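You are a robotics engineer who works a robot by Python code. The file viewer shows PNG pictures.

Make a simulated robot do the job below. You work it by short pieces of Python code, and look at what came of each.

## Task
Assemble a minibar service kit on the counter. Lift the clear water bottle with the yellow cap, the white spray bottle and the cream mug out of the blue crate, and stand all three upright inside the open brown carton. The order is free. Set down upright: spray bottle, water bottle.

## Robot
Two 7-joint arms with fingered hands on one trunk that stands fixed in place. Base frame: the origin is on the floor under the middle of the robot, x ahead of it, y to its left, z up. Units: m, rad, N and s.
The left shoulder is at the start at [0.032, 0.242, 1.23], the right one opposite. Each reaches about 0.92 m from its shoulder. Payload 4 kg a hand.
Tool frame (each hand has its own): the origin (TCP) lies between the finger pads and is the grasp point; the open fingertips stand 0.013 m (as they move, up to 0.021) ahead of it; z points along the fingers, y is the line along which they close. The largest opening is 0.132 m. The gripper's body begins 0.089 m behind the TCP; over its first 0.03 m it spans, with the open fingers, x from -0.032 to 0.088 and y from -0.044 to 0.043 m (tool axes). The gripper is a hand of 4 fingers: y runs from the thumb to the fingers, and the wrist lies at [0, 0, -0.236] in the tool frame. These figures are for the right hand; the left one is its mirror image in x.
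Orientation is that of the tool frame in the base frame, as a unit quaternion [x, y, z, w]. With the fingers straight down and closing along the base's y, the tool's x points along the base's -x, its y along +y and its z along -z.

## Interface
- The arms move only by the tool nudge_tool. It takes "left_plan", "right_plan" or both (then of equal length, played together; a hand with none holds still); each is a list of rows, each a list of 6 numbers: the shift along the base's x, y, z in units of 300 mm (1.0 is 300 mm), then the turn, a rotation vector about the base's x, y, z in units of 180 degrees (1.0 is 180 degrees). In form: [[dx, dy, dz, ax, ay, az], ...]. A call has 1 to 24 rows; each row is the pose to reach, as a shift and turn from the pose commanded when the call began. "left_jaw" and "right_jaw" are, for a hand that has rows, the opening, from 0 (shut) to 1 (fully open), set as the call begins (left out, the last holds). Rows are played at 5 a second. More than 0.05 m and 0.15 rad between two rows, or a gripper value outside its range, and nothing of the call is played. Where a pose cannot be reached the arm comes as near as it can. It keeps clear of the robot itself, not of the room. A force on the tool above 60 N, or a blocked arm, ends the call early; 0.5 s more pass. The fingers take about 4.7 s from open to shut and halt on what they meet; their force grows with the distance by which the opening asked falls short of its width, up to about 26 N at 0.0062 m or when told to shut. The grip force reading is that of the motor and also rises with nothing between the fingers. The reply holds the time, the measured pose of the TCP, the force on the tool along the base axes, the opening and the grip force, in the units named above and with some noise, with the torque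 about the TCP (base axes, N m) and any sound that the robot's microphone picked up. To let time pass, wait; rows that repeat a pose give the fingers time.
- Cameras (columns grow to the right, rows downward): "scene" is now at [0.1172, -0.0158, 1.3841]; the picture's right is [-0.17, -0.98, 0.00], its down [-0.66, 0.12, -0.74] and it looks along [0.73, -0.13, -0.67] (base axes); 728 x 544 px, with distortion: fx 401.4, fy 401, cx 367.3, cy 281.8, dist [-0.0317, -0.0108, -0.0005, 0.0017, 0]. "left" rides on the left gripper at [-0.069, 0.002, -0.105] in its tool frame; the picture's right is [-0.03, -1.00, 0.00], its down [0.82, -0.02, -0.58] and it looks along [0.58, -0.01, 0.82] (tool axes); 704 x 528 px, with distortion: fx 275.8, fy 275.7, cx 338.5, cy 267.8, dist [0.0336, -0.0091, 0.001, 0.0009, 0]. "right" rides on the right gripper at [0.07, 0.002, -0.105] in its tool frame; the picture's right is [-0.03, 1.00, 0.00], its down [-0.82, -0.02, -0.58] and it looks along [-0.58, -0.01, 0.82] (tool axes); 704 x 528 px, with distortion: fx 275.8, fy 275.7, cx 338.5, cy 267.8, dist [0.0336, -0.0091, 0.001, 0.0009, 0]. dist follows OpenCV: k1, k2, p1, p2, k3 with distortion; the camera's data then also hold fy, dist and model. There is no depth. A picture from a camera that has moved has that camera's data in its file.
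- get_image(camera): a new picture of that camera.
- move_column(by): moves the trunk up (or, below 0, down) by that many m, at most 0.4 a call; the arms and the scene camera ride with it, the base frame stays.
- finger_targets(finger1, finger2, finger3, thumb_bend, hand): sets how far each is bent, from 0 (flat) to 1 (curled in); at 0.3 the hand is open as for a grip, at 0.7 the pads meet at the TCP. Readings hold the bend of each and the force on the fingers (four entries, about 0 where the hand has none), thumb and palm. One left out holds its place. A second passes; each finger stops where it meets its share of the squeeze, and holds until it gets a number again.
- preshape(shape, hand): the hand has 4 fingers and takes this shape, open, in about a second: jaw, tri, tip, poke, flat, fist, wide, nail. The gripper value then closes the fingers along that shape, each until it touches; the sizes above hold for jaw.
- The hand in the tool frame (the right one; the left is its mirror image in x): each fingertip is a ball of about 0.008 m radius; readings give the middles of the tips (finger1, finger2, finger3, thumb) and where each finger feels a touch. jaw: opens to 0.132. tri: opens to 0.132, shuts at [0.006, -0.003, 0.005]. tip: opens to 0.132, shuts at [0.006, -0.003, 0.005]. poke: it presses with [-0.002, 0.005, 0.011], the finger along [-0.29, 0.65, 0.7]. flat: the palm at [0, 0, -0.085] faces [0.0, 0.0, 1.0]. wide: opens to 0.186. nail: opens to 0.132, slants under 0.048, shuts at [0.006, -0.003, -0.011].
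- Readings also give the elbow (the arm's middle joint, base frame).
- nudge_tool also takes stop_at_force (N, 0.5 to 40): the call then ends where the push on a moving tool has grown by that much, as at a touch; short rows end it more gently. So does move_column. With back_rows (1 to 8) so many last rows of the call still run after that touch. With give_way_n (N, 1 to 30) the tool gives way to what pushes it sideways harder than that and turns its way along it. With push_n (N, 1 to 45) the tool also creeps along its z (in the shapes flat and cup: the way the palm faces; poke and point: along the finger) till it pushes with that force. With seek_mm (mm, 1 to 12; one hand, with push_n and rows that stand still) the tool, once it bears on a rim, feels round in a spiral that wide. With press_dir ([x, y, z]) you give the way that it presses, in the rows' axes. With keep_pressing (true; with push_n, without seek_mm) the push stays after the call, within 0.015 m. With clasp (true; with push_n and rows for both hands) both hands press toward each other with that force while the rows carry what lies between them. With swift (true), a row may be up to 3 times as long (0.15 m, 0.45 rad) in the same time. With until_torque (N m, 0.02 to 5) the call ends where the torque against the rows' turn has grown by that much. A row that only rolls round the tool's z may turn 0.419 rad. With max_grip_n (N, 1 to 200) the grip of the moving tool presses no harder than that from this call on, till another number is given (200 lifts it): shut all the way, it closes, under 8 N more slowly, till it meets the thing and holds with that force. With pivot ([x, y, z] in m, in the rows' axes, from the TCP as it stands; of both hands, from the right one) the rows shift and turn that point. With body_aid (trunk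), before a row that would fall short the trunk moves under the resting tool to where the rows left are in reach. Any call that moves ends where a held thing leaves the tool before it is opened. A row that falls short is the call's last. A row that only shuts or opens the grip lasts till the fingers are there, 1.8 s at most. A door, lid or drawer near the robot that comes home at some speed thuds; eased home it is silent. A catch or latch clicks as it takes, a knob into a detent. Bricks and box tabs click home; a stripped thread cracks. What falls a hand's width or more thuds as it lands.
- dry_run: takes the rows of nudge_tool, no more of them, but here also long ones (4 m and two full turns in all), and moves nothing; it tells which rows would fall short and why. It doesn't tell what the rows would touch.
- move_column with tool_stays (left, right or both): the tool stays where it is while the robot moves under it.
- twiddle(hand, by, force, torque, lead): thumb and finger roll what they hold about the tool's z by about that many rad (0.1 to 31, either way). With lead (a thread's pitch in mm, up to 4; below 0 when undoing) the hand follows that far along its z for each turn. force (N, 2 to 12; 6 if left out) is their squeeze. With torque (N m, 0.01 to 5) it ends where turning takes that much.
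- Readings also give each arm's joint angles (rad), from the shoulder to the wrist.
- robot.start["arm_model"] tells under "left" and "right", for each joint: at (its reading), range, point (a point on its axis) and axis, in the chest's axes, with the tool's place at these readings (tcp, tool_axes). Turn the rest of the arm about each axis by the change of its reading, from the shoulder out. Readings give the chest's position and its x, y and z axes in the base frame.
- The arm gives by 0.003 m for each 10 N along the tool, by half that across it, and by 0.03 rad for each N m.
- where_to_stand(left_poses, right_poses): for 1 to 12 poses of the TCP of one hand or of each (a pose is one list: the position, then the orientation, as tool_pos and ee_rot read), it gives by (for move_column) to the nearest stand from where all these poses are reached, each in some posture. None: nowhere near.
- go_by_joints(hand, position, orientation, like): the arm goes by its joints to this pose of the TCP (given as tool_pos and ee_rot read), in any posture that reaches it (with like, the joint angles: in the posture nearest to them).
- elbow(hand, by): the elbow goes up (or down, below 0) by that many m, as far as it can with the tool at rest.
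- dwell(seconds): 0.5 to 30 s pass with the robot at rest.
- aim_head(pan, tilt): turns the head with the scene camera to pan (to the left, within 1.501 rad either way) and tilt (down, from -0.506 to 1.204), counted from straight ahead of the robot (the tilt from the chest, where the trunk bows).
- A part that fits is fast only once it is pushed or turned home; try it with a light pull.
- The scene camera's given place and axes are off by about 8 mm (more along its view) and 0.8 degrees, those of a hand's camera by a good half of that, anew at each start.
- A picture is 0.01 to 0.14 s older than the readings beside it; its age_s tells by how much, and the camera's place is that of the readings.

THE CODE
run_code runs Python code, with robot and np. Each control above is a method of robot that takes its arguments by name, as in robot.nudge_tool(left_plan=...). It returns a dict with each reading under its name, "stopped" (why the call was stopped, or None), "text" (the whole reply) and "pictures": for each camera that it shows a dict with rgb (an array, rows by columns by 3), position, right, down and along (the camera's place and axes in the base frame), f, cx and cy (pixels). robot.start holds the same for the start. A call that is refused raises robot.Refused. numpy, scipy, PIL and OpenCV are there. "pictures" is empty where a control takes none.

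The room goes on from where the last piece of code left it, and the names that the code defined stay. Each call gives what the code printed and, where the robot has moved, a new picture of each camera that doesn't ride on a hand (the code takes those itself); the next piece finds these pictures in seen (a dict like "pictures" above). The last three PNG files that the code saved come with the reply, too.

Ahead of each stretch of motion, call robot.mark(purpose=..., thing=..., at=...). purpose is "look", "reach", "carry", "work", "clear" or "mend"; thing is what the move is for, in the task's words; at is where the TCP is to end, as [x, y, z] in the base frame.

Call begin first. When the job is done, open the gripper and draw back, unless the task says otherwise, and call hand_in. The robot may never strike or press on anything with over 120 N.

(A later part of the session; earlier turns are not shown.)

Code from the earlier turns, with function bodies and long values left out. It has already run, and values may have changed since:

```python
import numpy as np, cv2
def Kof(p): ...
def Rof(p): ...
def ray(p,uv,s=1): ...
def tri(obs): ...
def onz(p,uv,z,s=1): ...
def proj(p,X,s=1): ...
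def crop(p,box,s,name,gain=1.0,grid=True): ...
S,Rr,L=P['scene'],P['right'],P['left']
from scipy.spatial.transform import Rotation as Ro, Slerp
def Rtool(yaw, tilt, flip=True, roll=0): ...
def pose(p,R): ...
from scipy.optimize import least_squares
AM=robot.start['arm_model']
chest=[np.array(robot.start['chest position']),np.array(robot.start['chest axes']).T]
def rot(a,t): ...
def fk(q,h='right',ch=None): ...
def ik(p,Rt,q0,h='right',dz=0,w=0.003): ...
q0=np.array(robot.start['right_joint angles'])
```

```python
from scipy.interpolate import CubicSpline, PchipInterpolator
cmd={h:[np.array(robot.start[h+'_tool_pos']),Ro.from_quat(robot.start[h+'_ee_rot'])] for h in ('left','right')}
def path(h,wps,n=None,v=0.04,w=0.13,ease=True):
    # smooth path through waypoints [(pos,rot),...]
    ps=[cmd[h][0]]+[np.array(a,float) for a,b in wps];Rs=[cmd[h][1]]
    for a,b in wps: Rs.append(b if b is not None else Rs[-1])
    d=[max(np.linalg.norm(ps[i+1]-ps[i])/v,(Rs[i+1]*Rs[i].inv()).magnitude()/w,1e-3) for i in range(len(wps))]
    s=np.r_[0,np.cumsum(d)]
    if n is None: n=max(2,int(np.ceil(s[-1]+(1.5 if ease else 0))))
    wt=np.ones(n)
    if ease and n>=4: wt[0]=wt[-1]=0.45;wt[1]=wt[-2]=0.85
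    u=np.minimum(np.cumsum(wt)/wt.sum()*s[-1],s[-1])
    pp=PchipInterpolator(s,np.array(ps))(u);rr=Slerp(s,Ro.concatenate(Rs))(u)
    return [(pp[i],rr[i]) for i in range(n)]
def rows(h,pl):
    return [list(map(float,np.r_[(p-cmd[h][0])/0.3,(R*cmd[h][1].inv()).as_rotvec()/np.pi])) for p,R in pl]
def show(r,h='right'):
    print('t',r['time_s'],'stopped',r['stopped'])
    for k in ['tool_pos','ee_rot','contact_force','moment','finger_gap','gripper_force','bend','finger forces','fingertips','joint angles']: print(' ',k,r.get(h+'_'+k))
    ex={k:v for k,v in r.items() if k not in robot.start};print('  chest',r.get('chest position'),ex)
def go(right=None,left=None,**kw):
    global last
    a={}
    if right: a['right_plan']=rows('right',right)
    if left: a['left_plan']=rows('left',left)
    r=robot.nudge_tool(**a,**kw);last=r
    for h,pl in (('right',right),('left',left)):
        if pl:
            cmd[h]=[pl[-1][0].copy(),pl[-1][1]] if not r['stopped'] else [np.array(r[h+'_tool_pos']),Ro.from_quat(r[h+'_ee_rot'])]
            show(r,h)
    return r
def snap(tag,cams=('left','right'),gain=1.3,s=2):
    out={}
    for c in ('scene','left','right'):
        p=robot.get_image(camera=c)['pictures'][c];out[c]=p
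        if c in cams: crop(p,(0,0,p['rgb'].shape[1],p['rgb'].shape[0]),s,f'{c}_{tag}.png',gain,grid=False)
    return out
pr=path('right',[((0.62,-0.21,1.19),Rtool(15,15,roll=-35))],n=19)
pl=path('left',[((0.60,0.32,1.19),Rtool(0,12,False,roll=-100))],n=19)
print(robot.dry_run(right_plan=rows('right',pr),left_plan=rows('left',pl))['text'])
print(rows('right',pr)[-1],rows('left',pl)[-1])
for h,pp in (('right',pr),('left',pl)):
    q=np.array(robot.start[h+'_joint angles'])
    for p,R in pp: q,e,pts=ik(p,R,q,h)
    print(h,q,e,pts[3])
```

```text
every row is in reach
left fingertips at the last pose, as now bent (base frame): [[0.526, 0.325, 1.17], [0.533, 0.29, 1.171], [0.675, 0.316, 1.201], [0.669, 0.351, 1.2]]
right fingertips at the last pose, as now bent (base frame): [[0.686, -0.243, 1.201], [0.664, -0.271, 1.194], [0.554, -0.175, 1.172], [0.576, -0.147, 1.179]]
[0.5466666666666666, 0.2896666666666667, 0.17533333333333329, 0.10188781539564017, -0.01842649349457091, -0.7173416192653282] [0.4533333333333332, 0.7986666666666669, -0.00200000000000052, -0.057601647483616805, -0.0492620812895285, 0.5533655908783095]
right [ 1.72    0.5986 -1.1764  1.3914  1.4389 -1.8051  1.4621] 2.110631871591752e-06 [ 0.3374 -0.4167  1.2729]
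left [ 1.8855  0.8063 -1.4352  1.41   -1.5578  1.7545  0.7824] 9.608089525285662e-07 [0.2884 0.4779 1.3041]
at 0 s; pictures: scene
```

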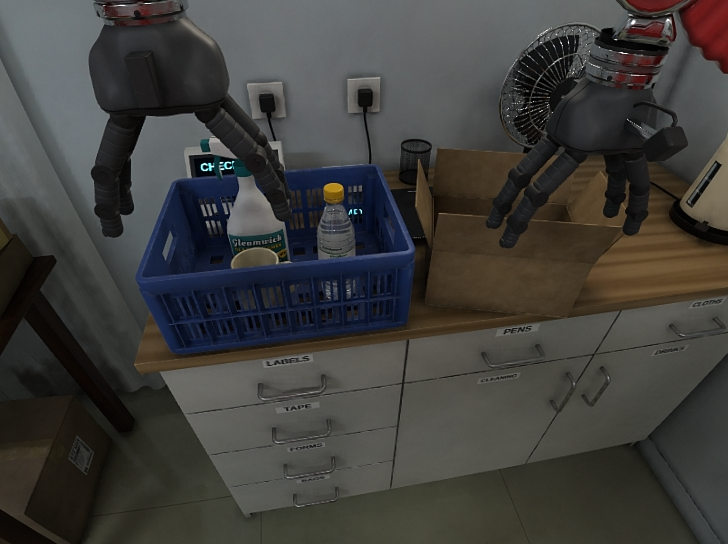

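```python
robot.mark(purpose='reach',thing='cream mug',at=[0.62,-0.21,1.19])
r=go(right=pr,left=pl)
P1=snap('1',('scene','left','right'))
```

```text
t 5.1 stopped None
  tool_pos [0.6194, -0.2089, 1.1915]
  ee_rot [0.899, 0.418, 0.129, 0.024]
  contact_force [-0.5, -0.8, 0.3]
  moment [0.0, -0.01, -0.01]
  finger_gap 0.1318
  gripper_force 0.1
  bend [0.3, 0.3, 0.3, 0.3]
  finger forces [0.1, 0.0, 0.1, 0.1, 0.1, 0.0]
  fingertips [[0.0178, 0.0739, 0.0043], [-0.018, 0.0746, 0.0056], [-0.0178, -0.0736, 0.0053], [0.0174, -0.0738, 0.0047]]
  joint angles [1.887, 0.63, -1.442, 1.393, 1.607, -1.665, 1.475]
  chest [0.0136, 0.0001, 1.2268] {"left joints allow a turn about the tool's z of": [3.665, -2.269], "right joints allow a turn about the tool's z of": [1.396, -4.363]}
t 5.1 stopped None
  tool_pos [0.6003, 0.3214, 1.1893]
  ee_rot [0.762, -0.639, 0.079, -0.066]
  contact_force [-0.8, -0.4, 0.3]
  moment [0.01, 0.01, -0.02]
  finger_gap 0.1318
  gripper_force 0.1
  bend [0.3, 0.3, 0.3, 0.3]
  finger forces [0.0, 0.0, 0.0, 0.0, 0.0, 0.0]
  fingertips [[-0.0183, 0.0733, 0.0048], [0.0177, 0.0742, 0.0048], [0.0179, -0.0741, 0.0051], [-0.0186, -0.0747, 0.0046]]
  joint angles [2.002, 0.812, -1.614, 1.405, -1.464, 1.676, 0.771]
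  chest [0.0136, 0.0001, 1.2268] {"left joints allow a turn about the tool's z of": [3.665, -2.269], "right joints allow a turn about the tool's z of": [1.396, -4.363]}
at 5 s; pictures: scene, scene_1.png, left_1.png, right_1.png
```

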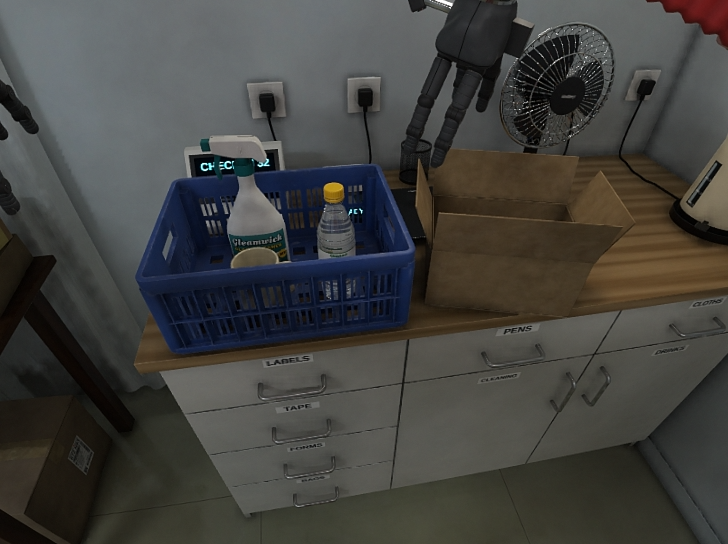

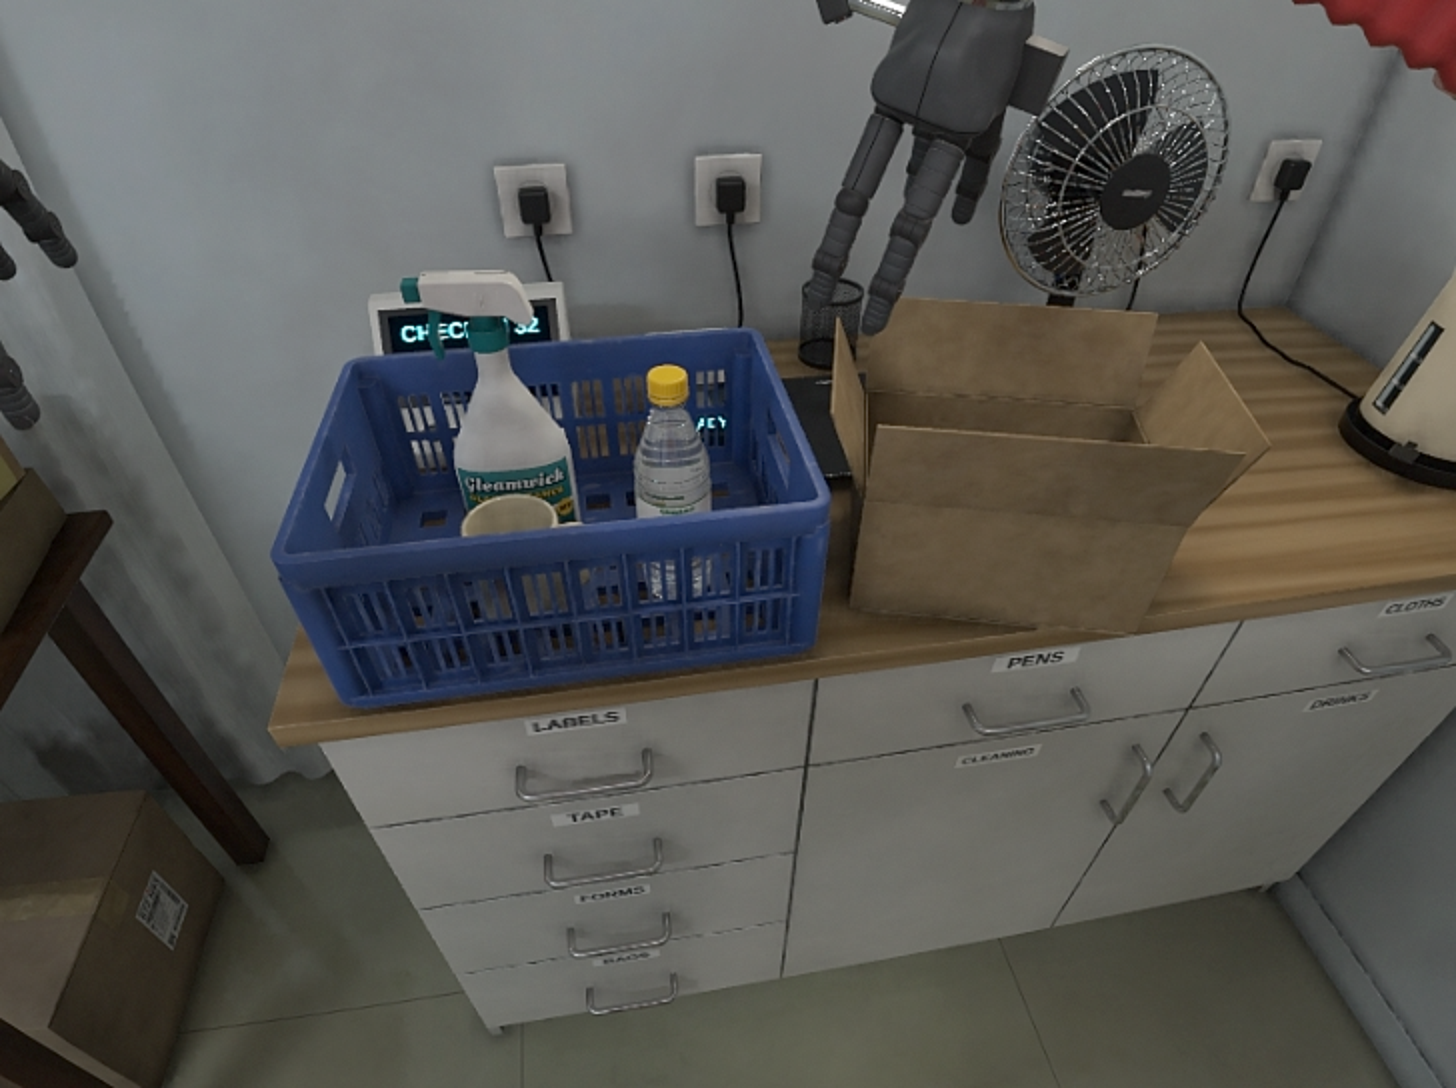

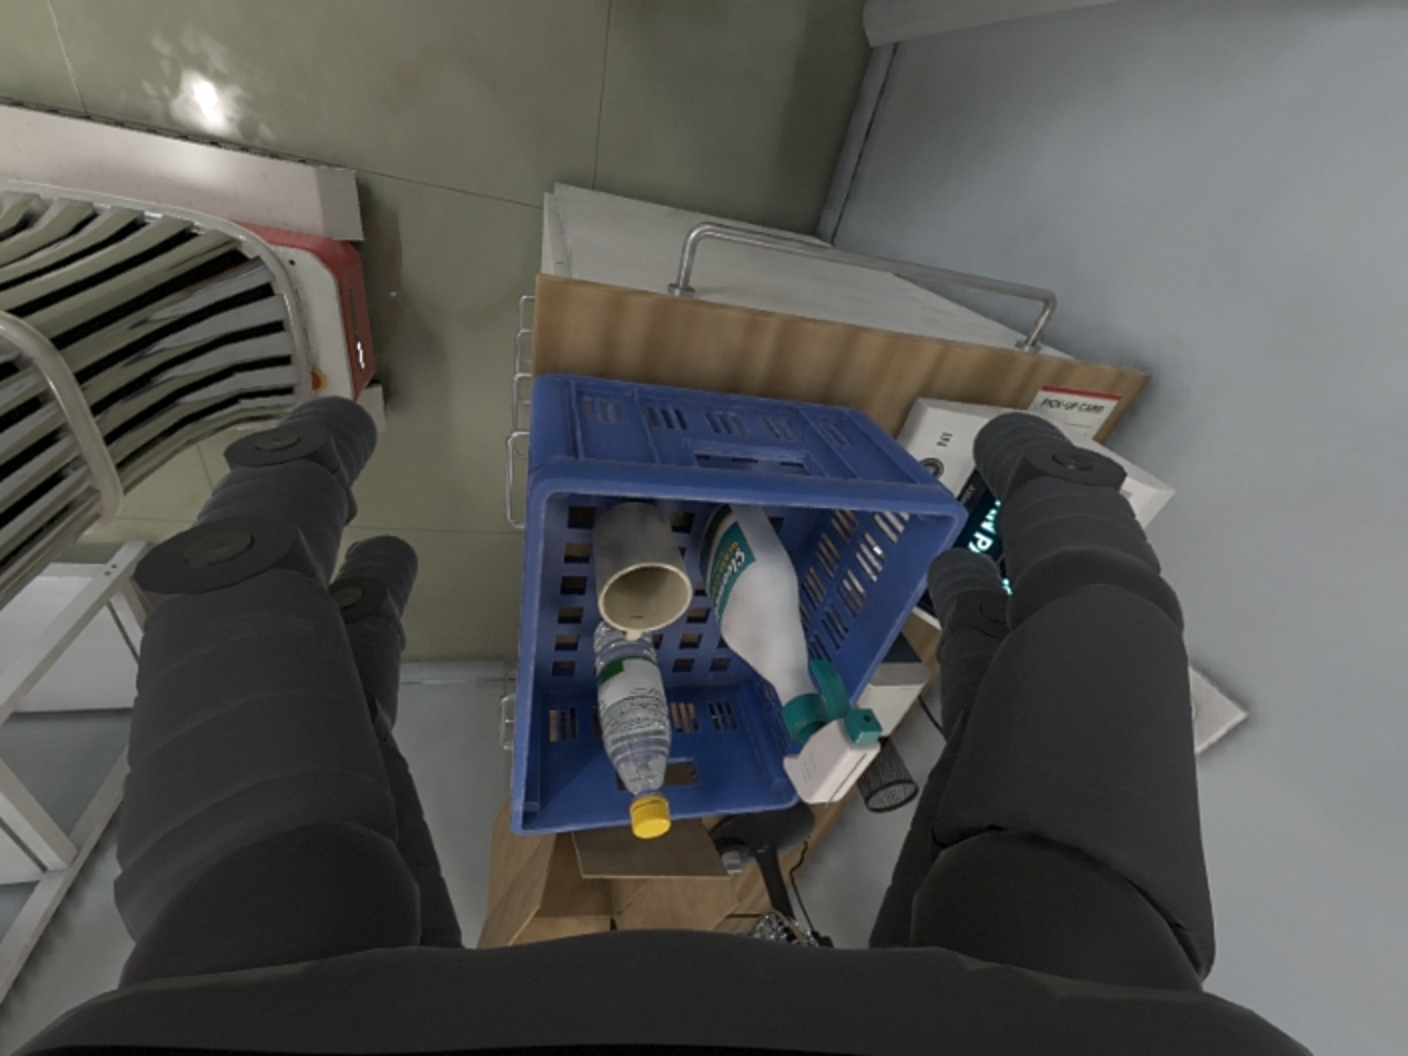

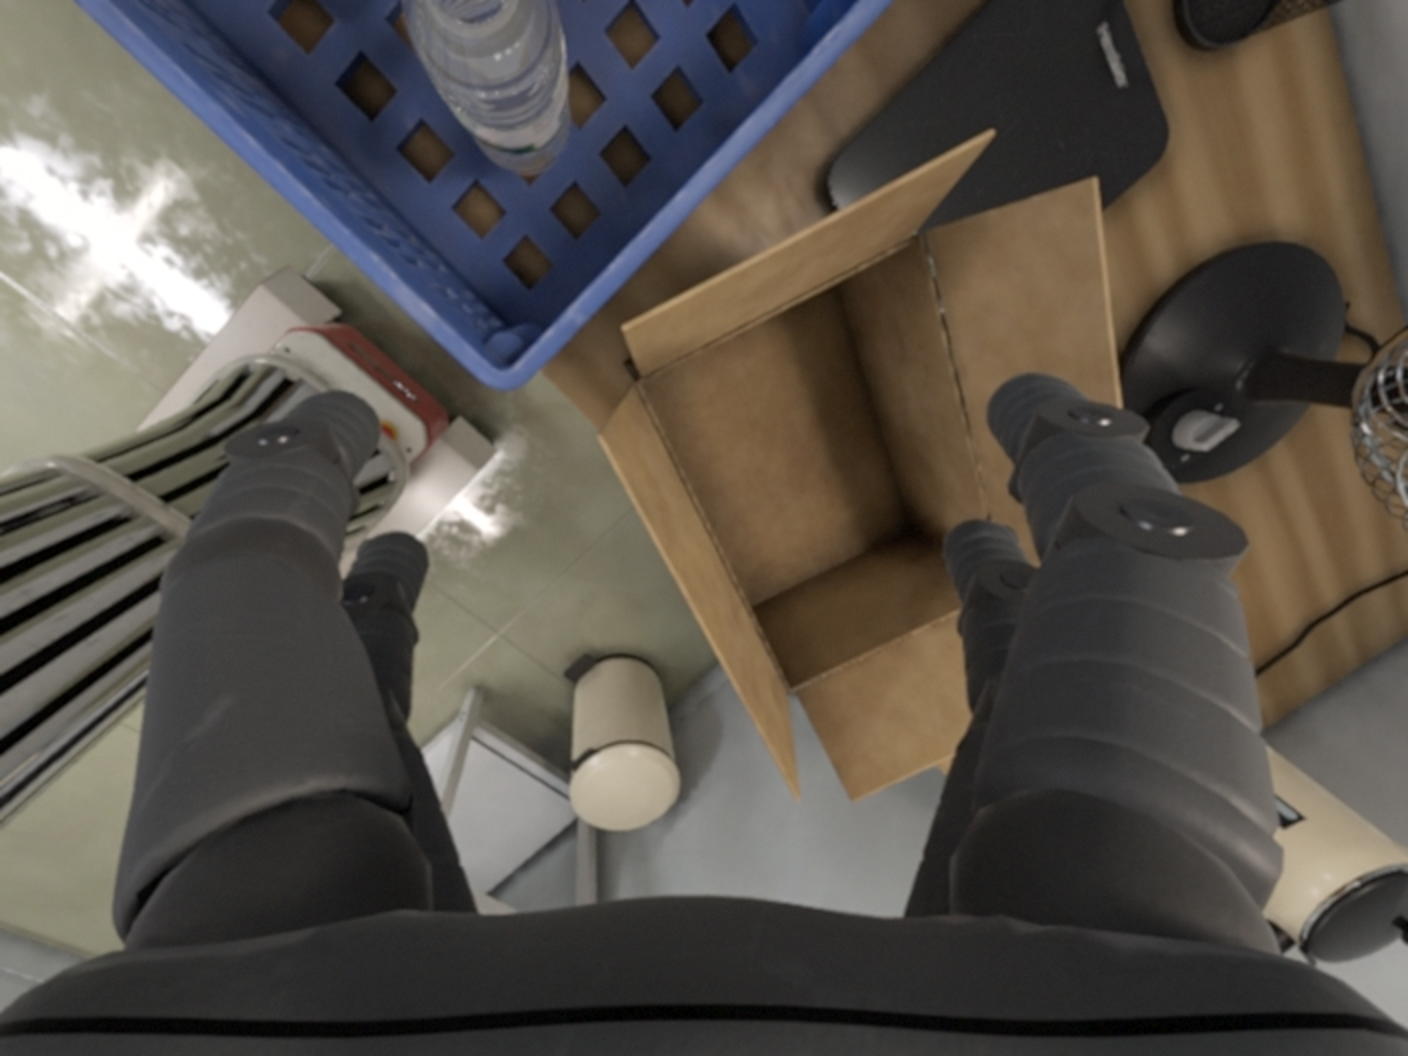

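```python
S1,L1,R1=P1['scene'],P1['left'],P1['right']
crop(L1,(245,225,495,475),6,'a.png',1.4)
crop(S1,(185,120,375,310),7,'b.png',1.4)
crop(R1,(230,50,580,410),4,'c.png',1.4)
```

```text
at 5 s; pictures: a.png, b.png, c.png
```

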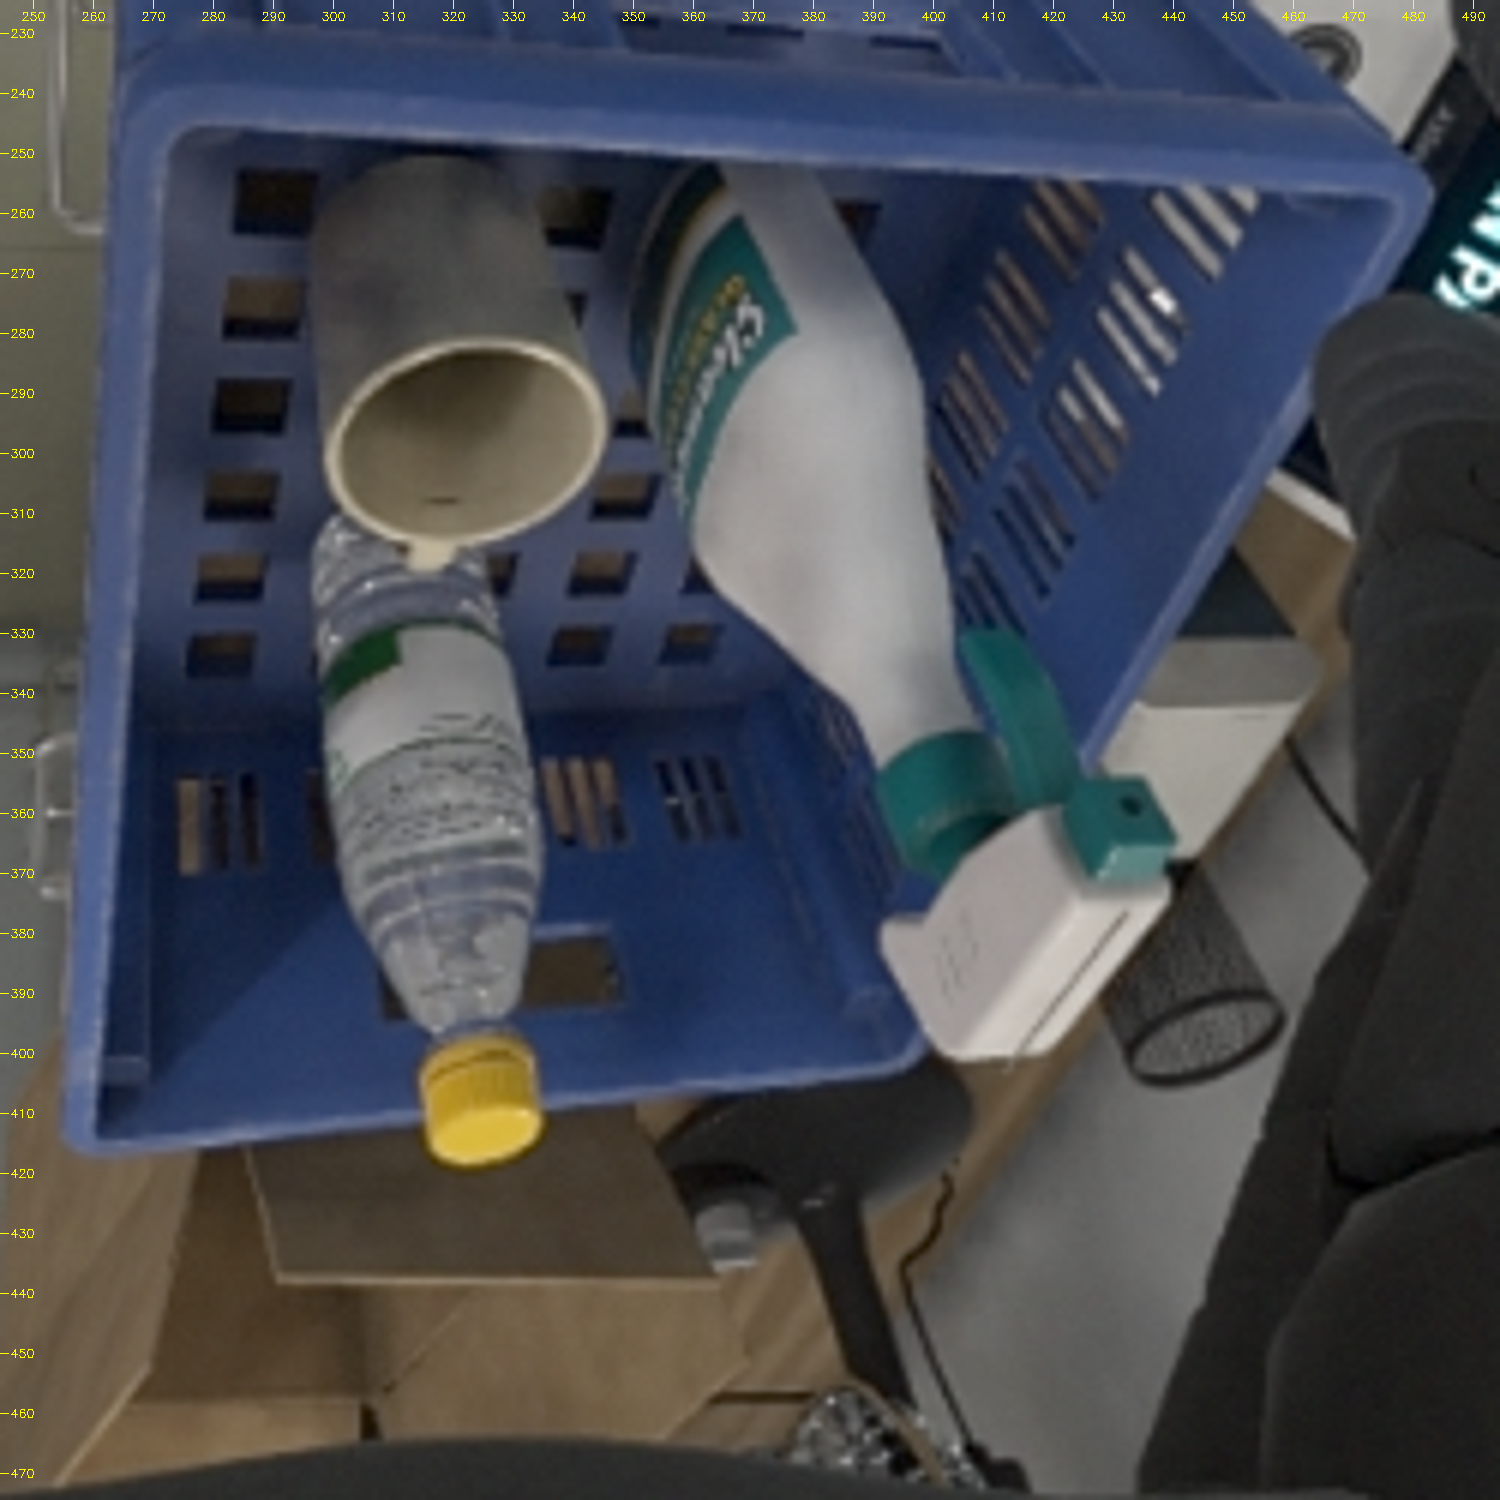

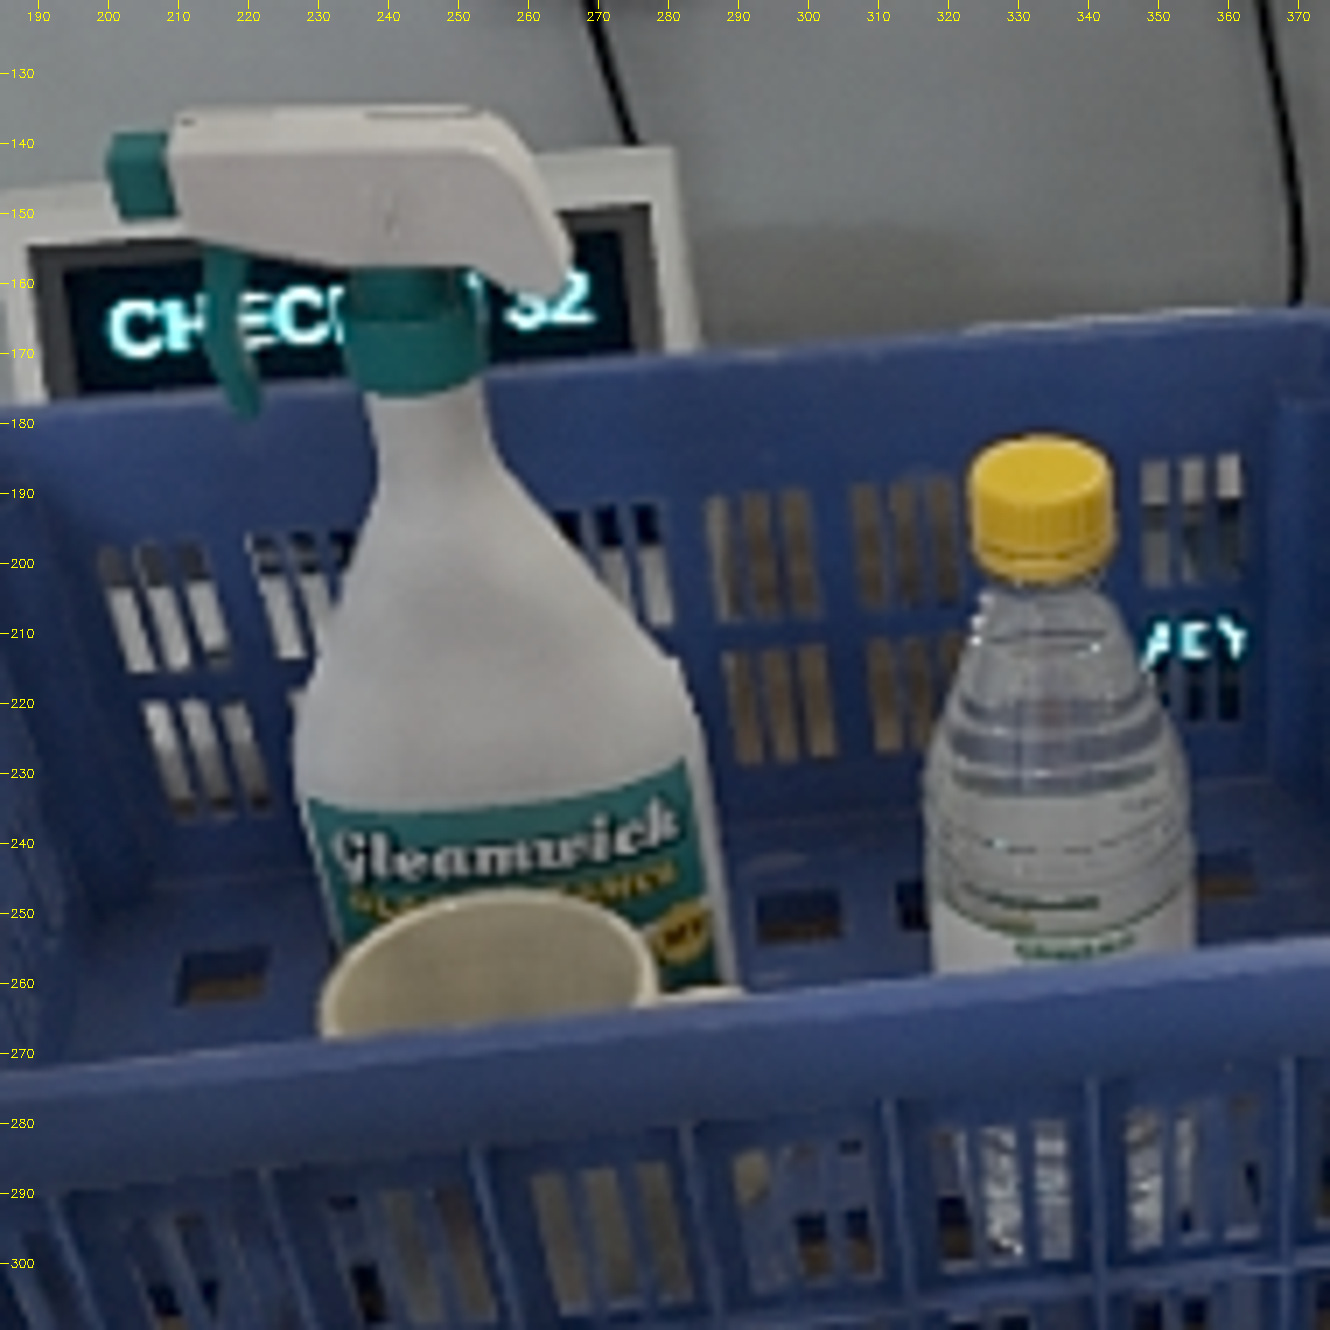

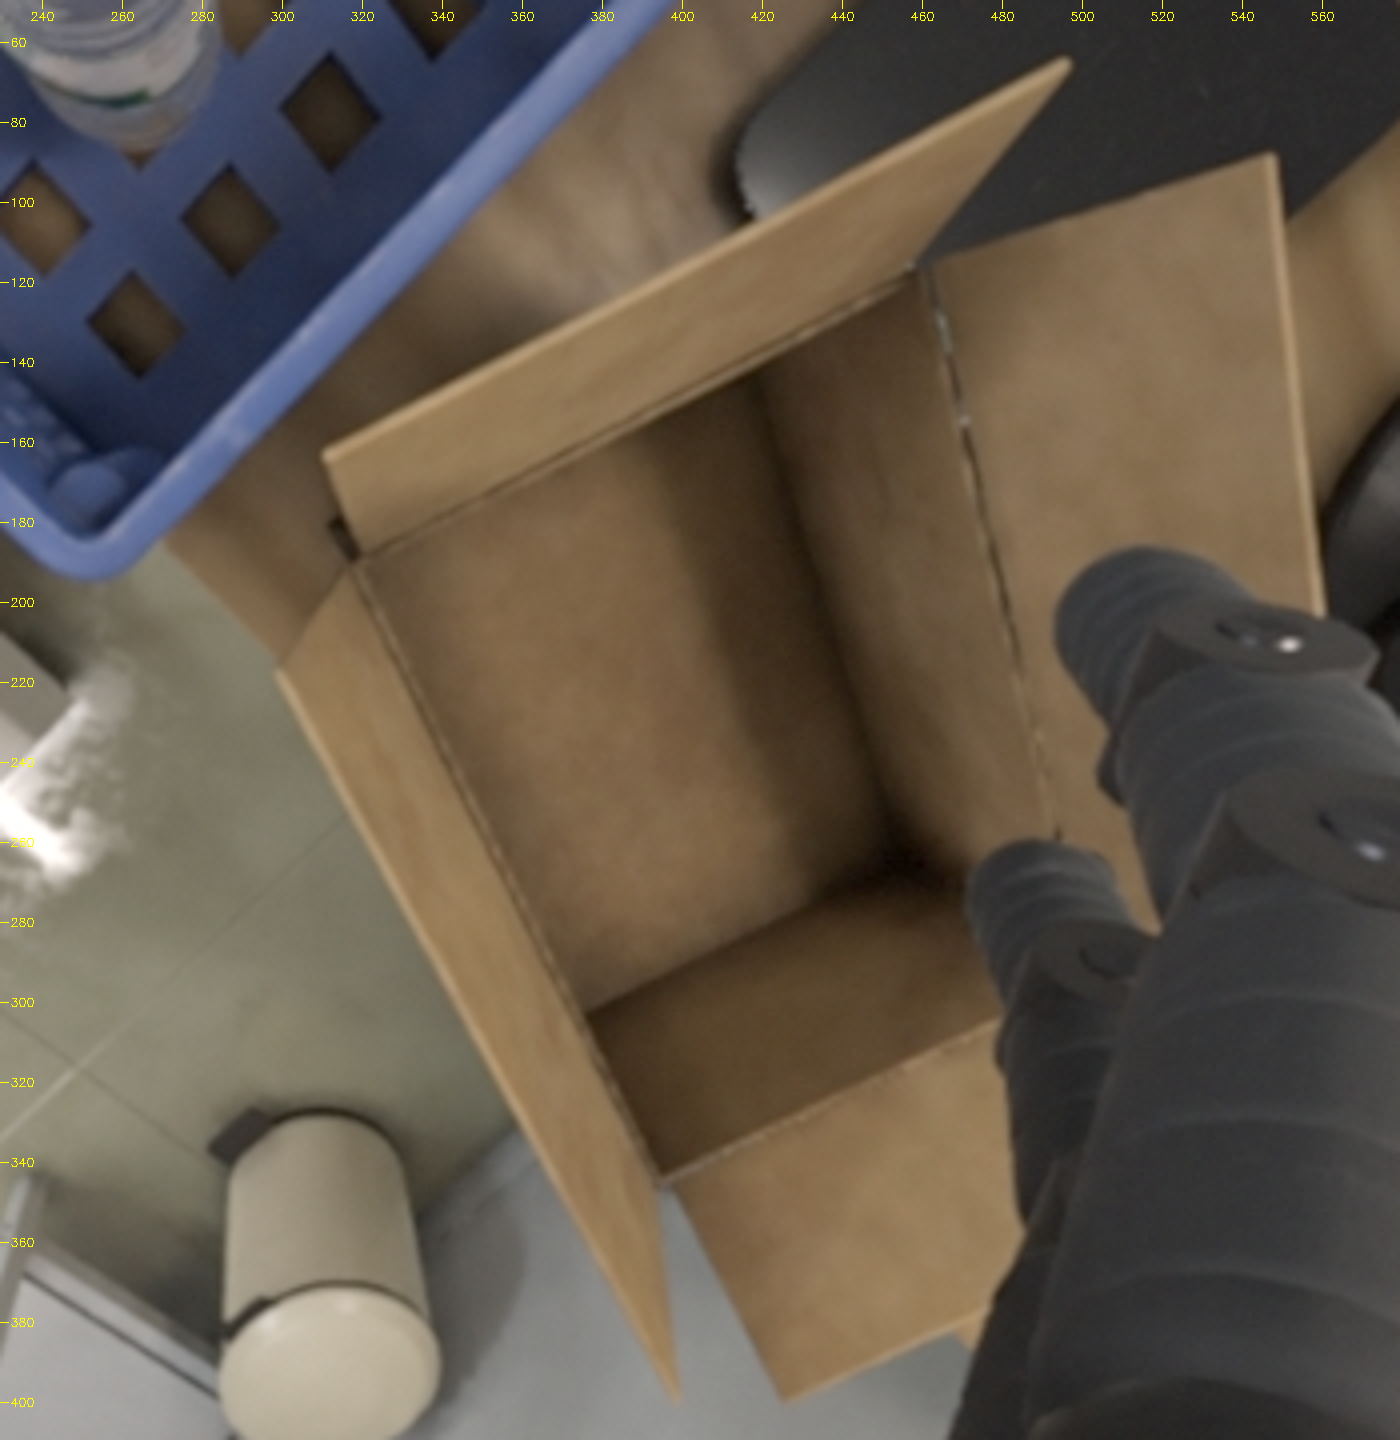

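```python
V={'S':(S,'scene'),'S1':(S1,'scene'),'R0':(Rr,'right'),'R1':(R1,'right'),'L0':(L,'left'),'L1':(L1,'left')}
OB={'lflapN':{'S':(415.5,206.5),'R0':(452,355.3),'R1':(310.7,163.2),'L1':(290.7,437.3)},
'lflapF':{'S':(418.3,159),'R0':(392.7,428),'R1':(496.5,65),'L1':(364.2,438.3)},
'nflapL':{'S':(438,213),'R0':(439,338.5),'R1':(299,218),'L1':(269.3,452)},
'nflapR':{'S1':(621.5,226.3),'R1':(399.5,399.5)},
'fflapL':{'S':(437,148.3),'R0':(363.2,442.8),'R1':(547.3,88)},
'rflapN':{'S1':(635,221.3),'R1':(426,399.3)},
'ntl':{'S':(431.8,250),'R0':(409.2,295.8),'R1':(318,190)},
'ntr':{'S':(594.5,263.3),'R0':(196.8,249.3),'R1':(395,345.5)},
'ftl':{'S':(433,195),'R0':(363.5,377.5),'R1':(461,115)},
'nbr':{'S':(567,317),'R0':(231.8,205.8)},
'cc':{'S':(134.5,364),'L1':(268.5,137),'L0':(165.3,10.8)},
'cap':{'S1':(333.2,187.5),'L1':(324.9,412.8)},
'label':{'S1':(228.4,233.8),'L1':(377.2,279.5)},
'trig':{'S1':(220,178.5),'R0':(674,422),'L1':(408,330)},
'cnr':{'S':(407.5,249),'R1':(251.5,183.5),'L1':(260.5,414)},
'cnl':{'S':(142,277),'L1':(274,247)},
'pen':{'S':(415.8,145.5),'L1':(445.3,397.3)}}
def tipsW(r,h): return np.array(r[h+'_tool_pos'])+Ro.from_quat(r[h+'_ee_rot']).apply(np.array(r[h+'_fingertips']))
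t0=tipsW(robot.start,'right')
KN=[('S',t0[0],(506.5,240)),('S',t0[1],(493.5,221.5)),('S',t0[2],(610.5,210)),('S',t0[3],(630.5,227.5))]
def corr(p,c):
    R=Rof(p);R2=Ro.from_rotvec(c[3:]).as_matrix()@R;q=dict(p)
    q['position']=np.array(p['position'])+R.T@c[:3];q['right'],q['down'],q['along']=R2;return q
CN=['scene','left','right']
def BA():
    global CAL,PT
    names=list(OB);X0=[tri([ray(V[v][0],u) for v,u in OB[n].items()])[0] for n in names]
    def f(x):
        C={c:x[6*i:6*i+6] for i,c in enumerate(CN)};W={k:corr(p,C[c]) for k,(p,c) in V.items()};e=[]
        for j,n in enumerate(names):
            for v,u in OB[n].items(): e+=list((proj(W[v],x[18+3*j:21+3*j])[0]-u)/0.8)
        for v,X,u in KN: e+=list((proj(W[v],X)[0]-u)/2.5)
        for c in CN:
            k=1 if c=='scene' else .6
            e+=list(C[c][:3]/(0.006*k))+list(C[c][3:]/(0.01*k))
        return np.array(e)
    s=least_squares(f,np.r_[np.zeros(18),np.ravel(X0)],x_scale=0.01,loss='soft_l1')
    CAL={c:s.x[6*i:6*i+6] for i,c in enumerate(CN)};PT={n:s.x[18+3*j:21+3*j] for j,n in enumerate(names)}
    print('rms',np.sqrt(np.mean(s.fun**2)),np.abs(s.fun).max(),CAL)
    for n in names: print(n,PT[n])
BA()
cS,cL,cR=corr(S1,CAL['scene']),corr(L1,CAL['left']),corr(R1,CAL['right'])
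def fitcirc(obs,x0):
    def f(x): return [np.linalg.norm(onz(p,u,x[2])[:2]-x[:2])-x[3] for p,us in obs for u in us]
    s=least_squares(f,x0);return s.x,np.abs(s.fun).max()
print('mug',fitcirc([(cS,[(230.3,265.5),(235,255.5),(245,249),(257,246.5),(270,249.5),(278.3,259)]),(cL,[(298.5,300),(305,288),(326,280.8),(340,285),(345.5,295),(339,308),(318,315),(304,310.5)])],[.66,.08,.95,.04]))
print('collar',tri([ray(cS,(243.8,167)),ray(cL,(401.5,357))]))
print('noz',tri([ray(cS,(200,142.5)),ray(cL,(428.5,365.3))]))
print('tail',tri([ray(cS,(264.5,162)),ray(cL,(391.3,378.5))]))
print('head top front near',tri([ray(cS,(209,141)),ray(cL,(424.5,374))]))
print('head top rear near',tri([ray(cS,(253,141)),ray(cL,(403,400))]))
print('handle',tri([ray(cS,(288,261.5)),ray(cL,(316,319))]))
z=PT['ntl'][2];print('ftr',onz(cS,(566.5,205),z))
for z in (0.845,0.85,0.855): print('floor',onz(cR,(456,265),z),onz(cR,(376,303),z))
```

```text
rms 0.5061408473867969 1.832744235431889 {'scene': array([ 0.0002, -0.0041,  0.0097, -0.0089, -0.0026,  0.0029]), 'left': array([-0.    ,  0.0007,  0.0065,  0.0071,  0.0029,  0.0002]), 'right': array([ 0.0005,  0.002 ,  0.0003,  0.0055,  0.0042, -0.0035])}
lflapN [ 0.6375 -0.1831  1.0579]
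lflapF [ 0.7979 -0.2327  1.0575]
nflapL [ 0.5988 -0.2066  1.0679]
nflapR [ 0.5238 -0.4517  1.0682]
fflapL [ 0.8179 -0.2737  1.0666]
rflapN [ 0.5428 -0.4916  1.0594]
ntl [ 0.6235 -0.2138  0.9803]
ntr [ 0.5469 -0.4594  0.9809]
ftl [ 0.794  -0.2666  0.9816]
nbr [ 0.5483 -0.4592  0.8551]
cc [0.5754 0.2867 0.8494]
cap [ 0.6794 -0.0632  1.0773]
label [0.7533 0.124  0.9634]
trig [0.7684 0.1165 1.063 ]
cnr [ 0.5825 -0.1595  1.0207]
cnl [0.5824 0.2137 1.0221]
pen [ 1.1057 -0.3208  0.9485]
mug (array([0.6708, 0.0764, 0.9594, 0.0391]), np.float64(0.0013133625290005849))
collar (array([0.7674, 0.0755, 1.0791]), [np.float64(0.0018559406539258984), np.float64(0.0018559406539259806)])
noz (array([0.7599, 0.1318, 1.1292]), [np.float64(0.001117704883328967), np.float64(0.0011177048833289733)])
tail (array([0.7592, 0.04  , 1.0891]), [np.float64(0.0014653589536558296), np.float64(0.0014653589536557012)])
head top front near (array([0.7594, 0.1177, 1.1309]), [np.float64(0.0008277375758195126), np.float64(0.0008277375758199687)])
head top rear near (array([0.7575, 0.0516, 1.1264]), [np.float64(0.0009794249331742417), np.float64(0.0009794249331741278)])
handle (array([0.6689, 0.021 , 0.9525]), [np.float64(0.000409608388953264), np.float64(0.0004096083889532126)])
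ftr [ 0.7175 -0.5114  0.9803]
floor [ 0.7148 -0.522   0.845 ] [ 0.5501 -0.4698  0.845 ]
floor [ 0.714  -0.5182  0.85  ] [ 0.551  -0.4666  0.85  ]
floor [ 0.7131 -0.5144  0.855 ] [ 0.5519 -0.4633  0.855 ]
at 5 s; pictures: none, as the robot has not moved
```

```python
Rm=Rtool(25,17,roll=-24)
pr=path('right',[((0.645,-0.04,1.17),Rtool(21,16,roll=-28)),((0.662,0.05,1.13),Rm),((0.668,0.076,1.04),Rm)],v=0.035)
d=robot.dry_run(right_plan=rows('right',pr))['text'];print(d)
if d.startswith('every'):
    robot.mark(purpose='reach',thing='cream mug',at=[0.671,0.076,0.935])
    r=go(right=pr,right_jaw=0.69)
    P2=snap('2',('scene','left','right'))
```

```text
every row is in reach
right fingertips at the last pose, as now bent (base frame): [[0.734, 0.041, 1.05], [0.712, 0.015, 1.041], [0.602, 0.113, 1.023], [0.625, 0.14, 1.033]]
t 8.1 stopped None
  tool_pos [0.665, 0.0772, 1.0416]
  ee_rot [0.9, 0.409, 0.147, 0.0]
  contact_force [0.5, 0.5, 0.1]
  moment [-0.01, 0.0, 0.01]
  finger_gap 0.0906
  gripper_force 0.1
  bend [0.43, 0.43, 0.43, 0.43]
  finger forces [0.0, 0.0, 0.1, 0.0, 0.0, 0.0]
  fingertips [[0.0176, 0.0531, 0.0048], [-0.0177, 0.0529, 0.0049], [-0.0175, -0.0539, 0.0049], [0.0182, -0.0538, 0.0061]]
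  joint angles [1.67, -0.051, -1.538, 0.876, 1.45, -1.37, 1.655]
  chest [0.0123, -0.0001, 1.2285] {"right joints allow a turn about the tool's z of": [1.396, -4.538]}
at 8 s; pictures: scene, scene_2.png, left_2.png, right_2.png
```

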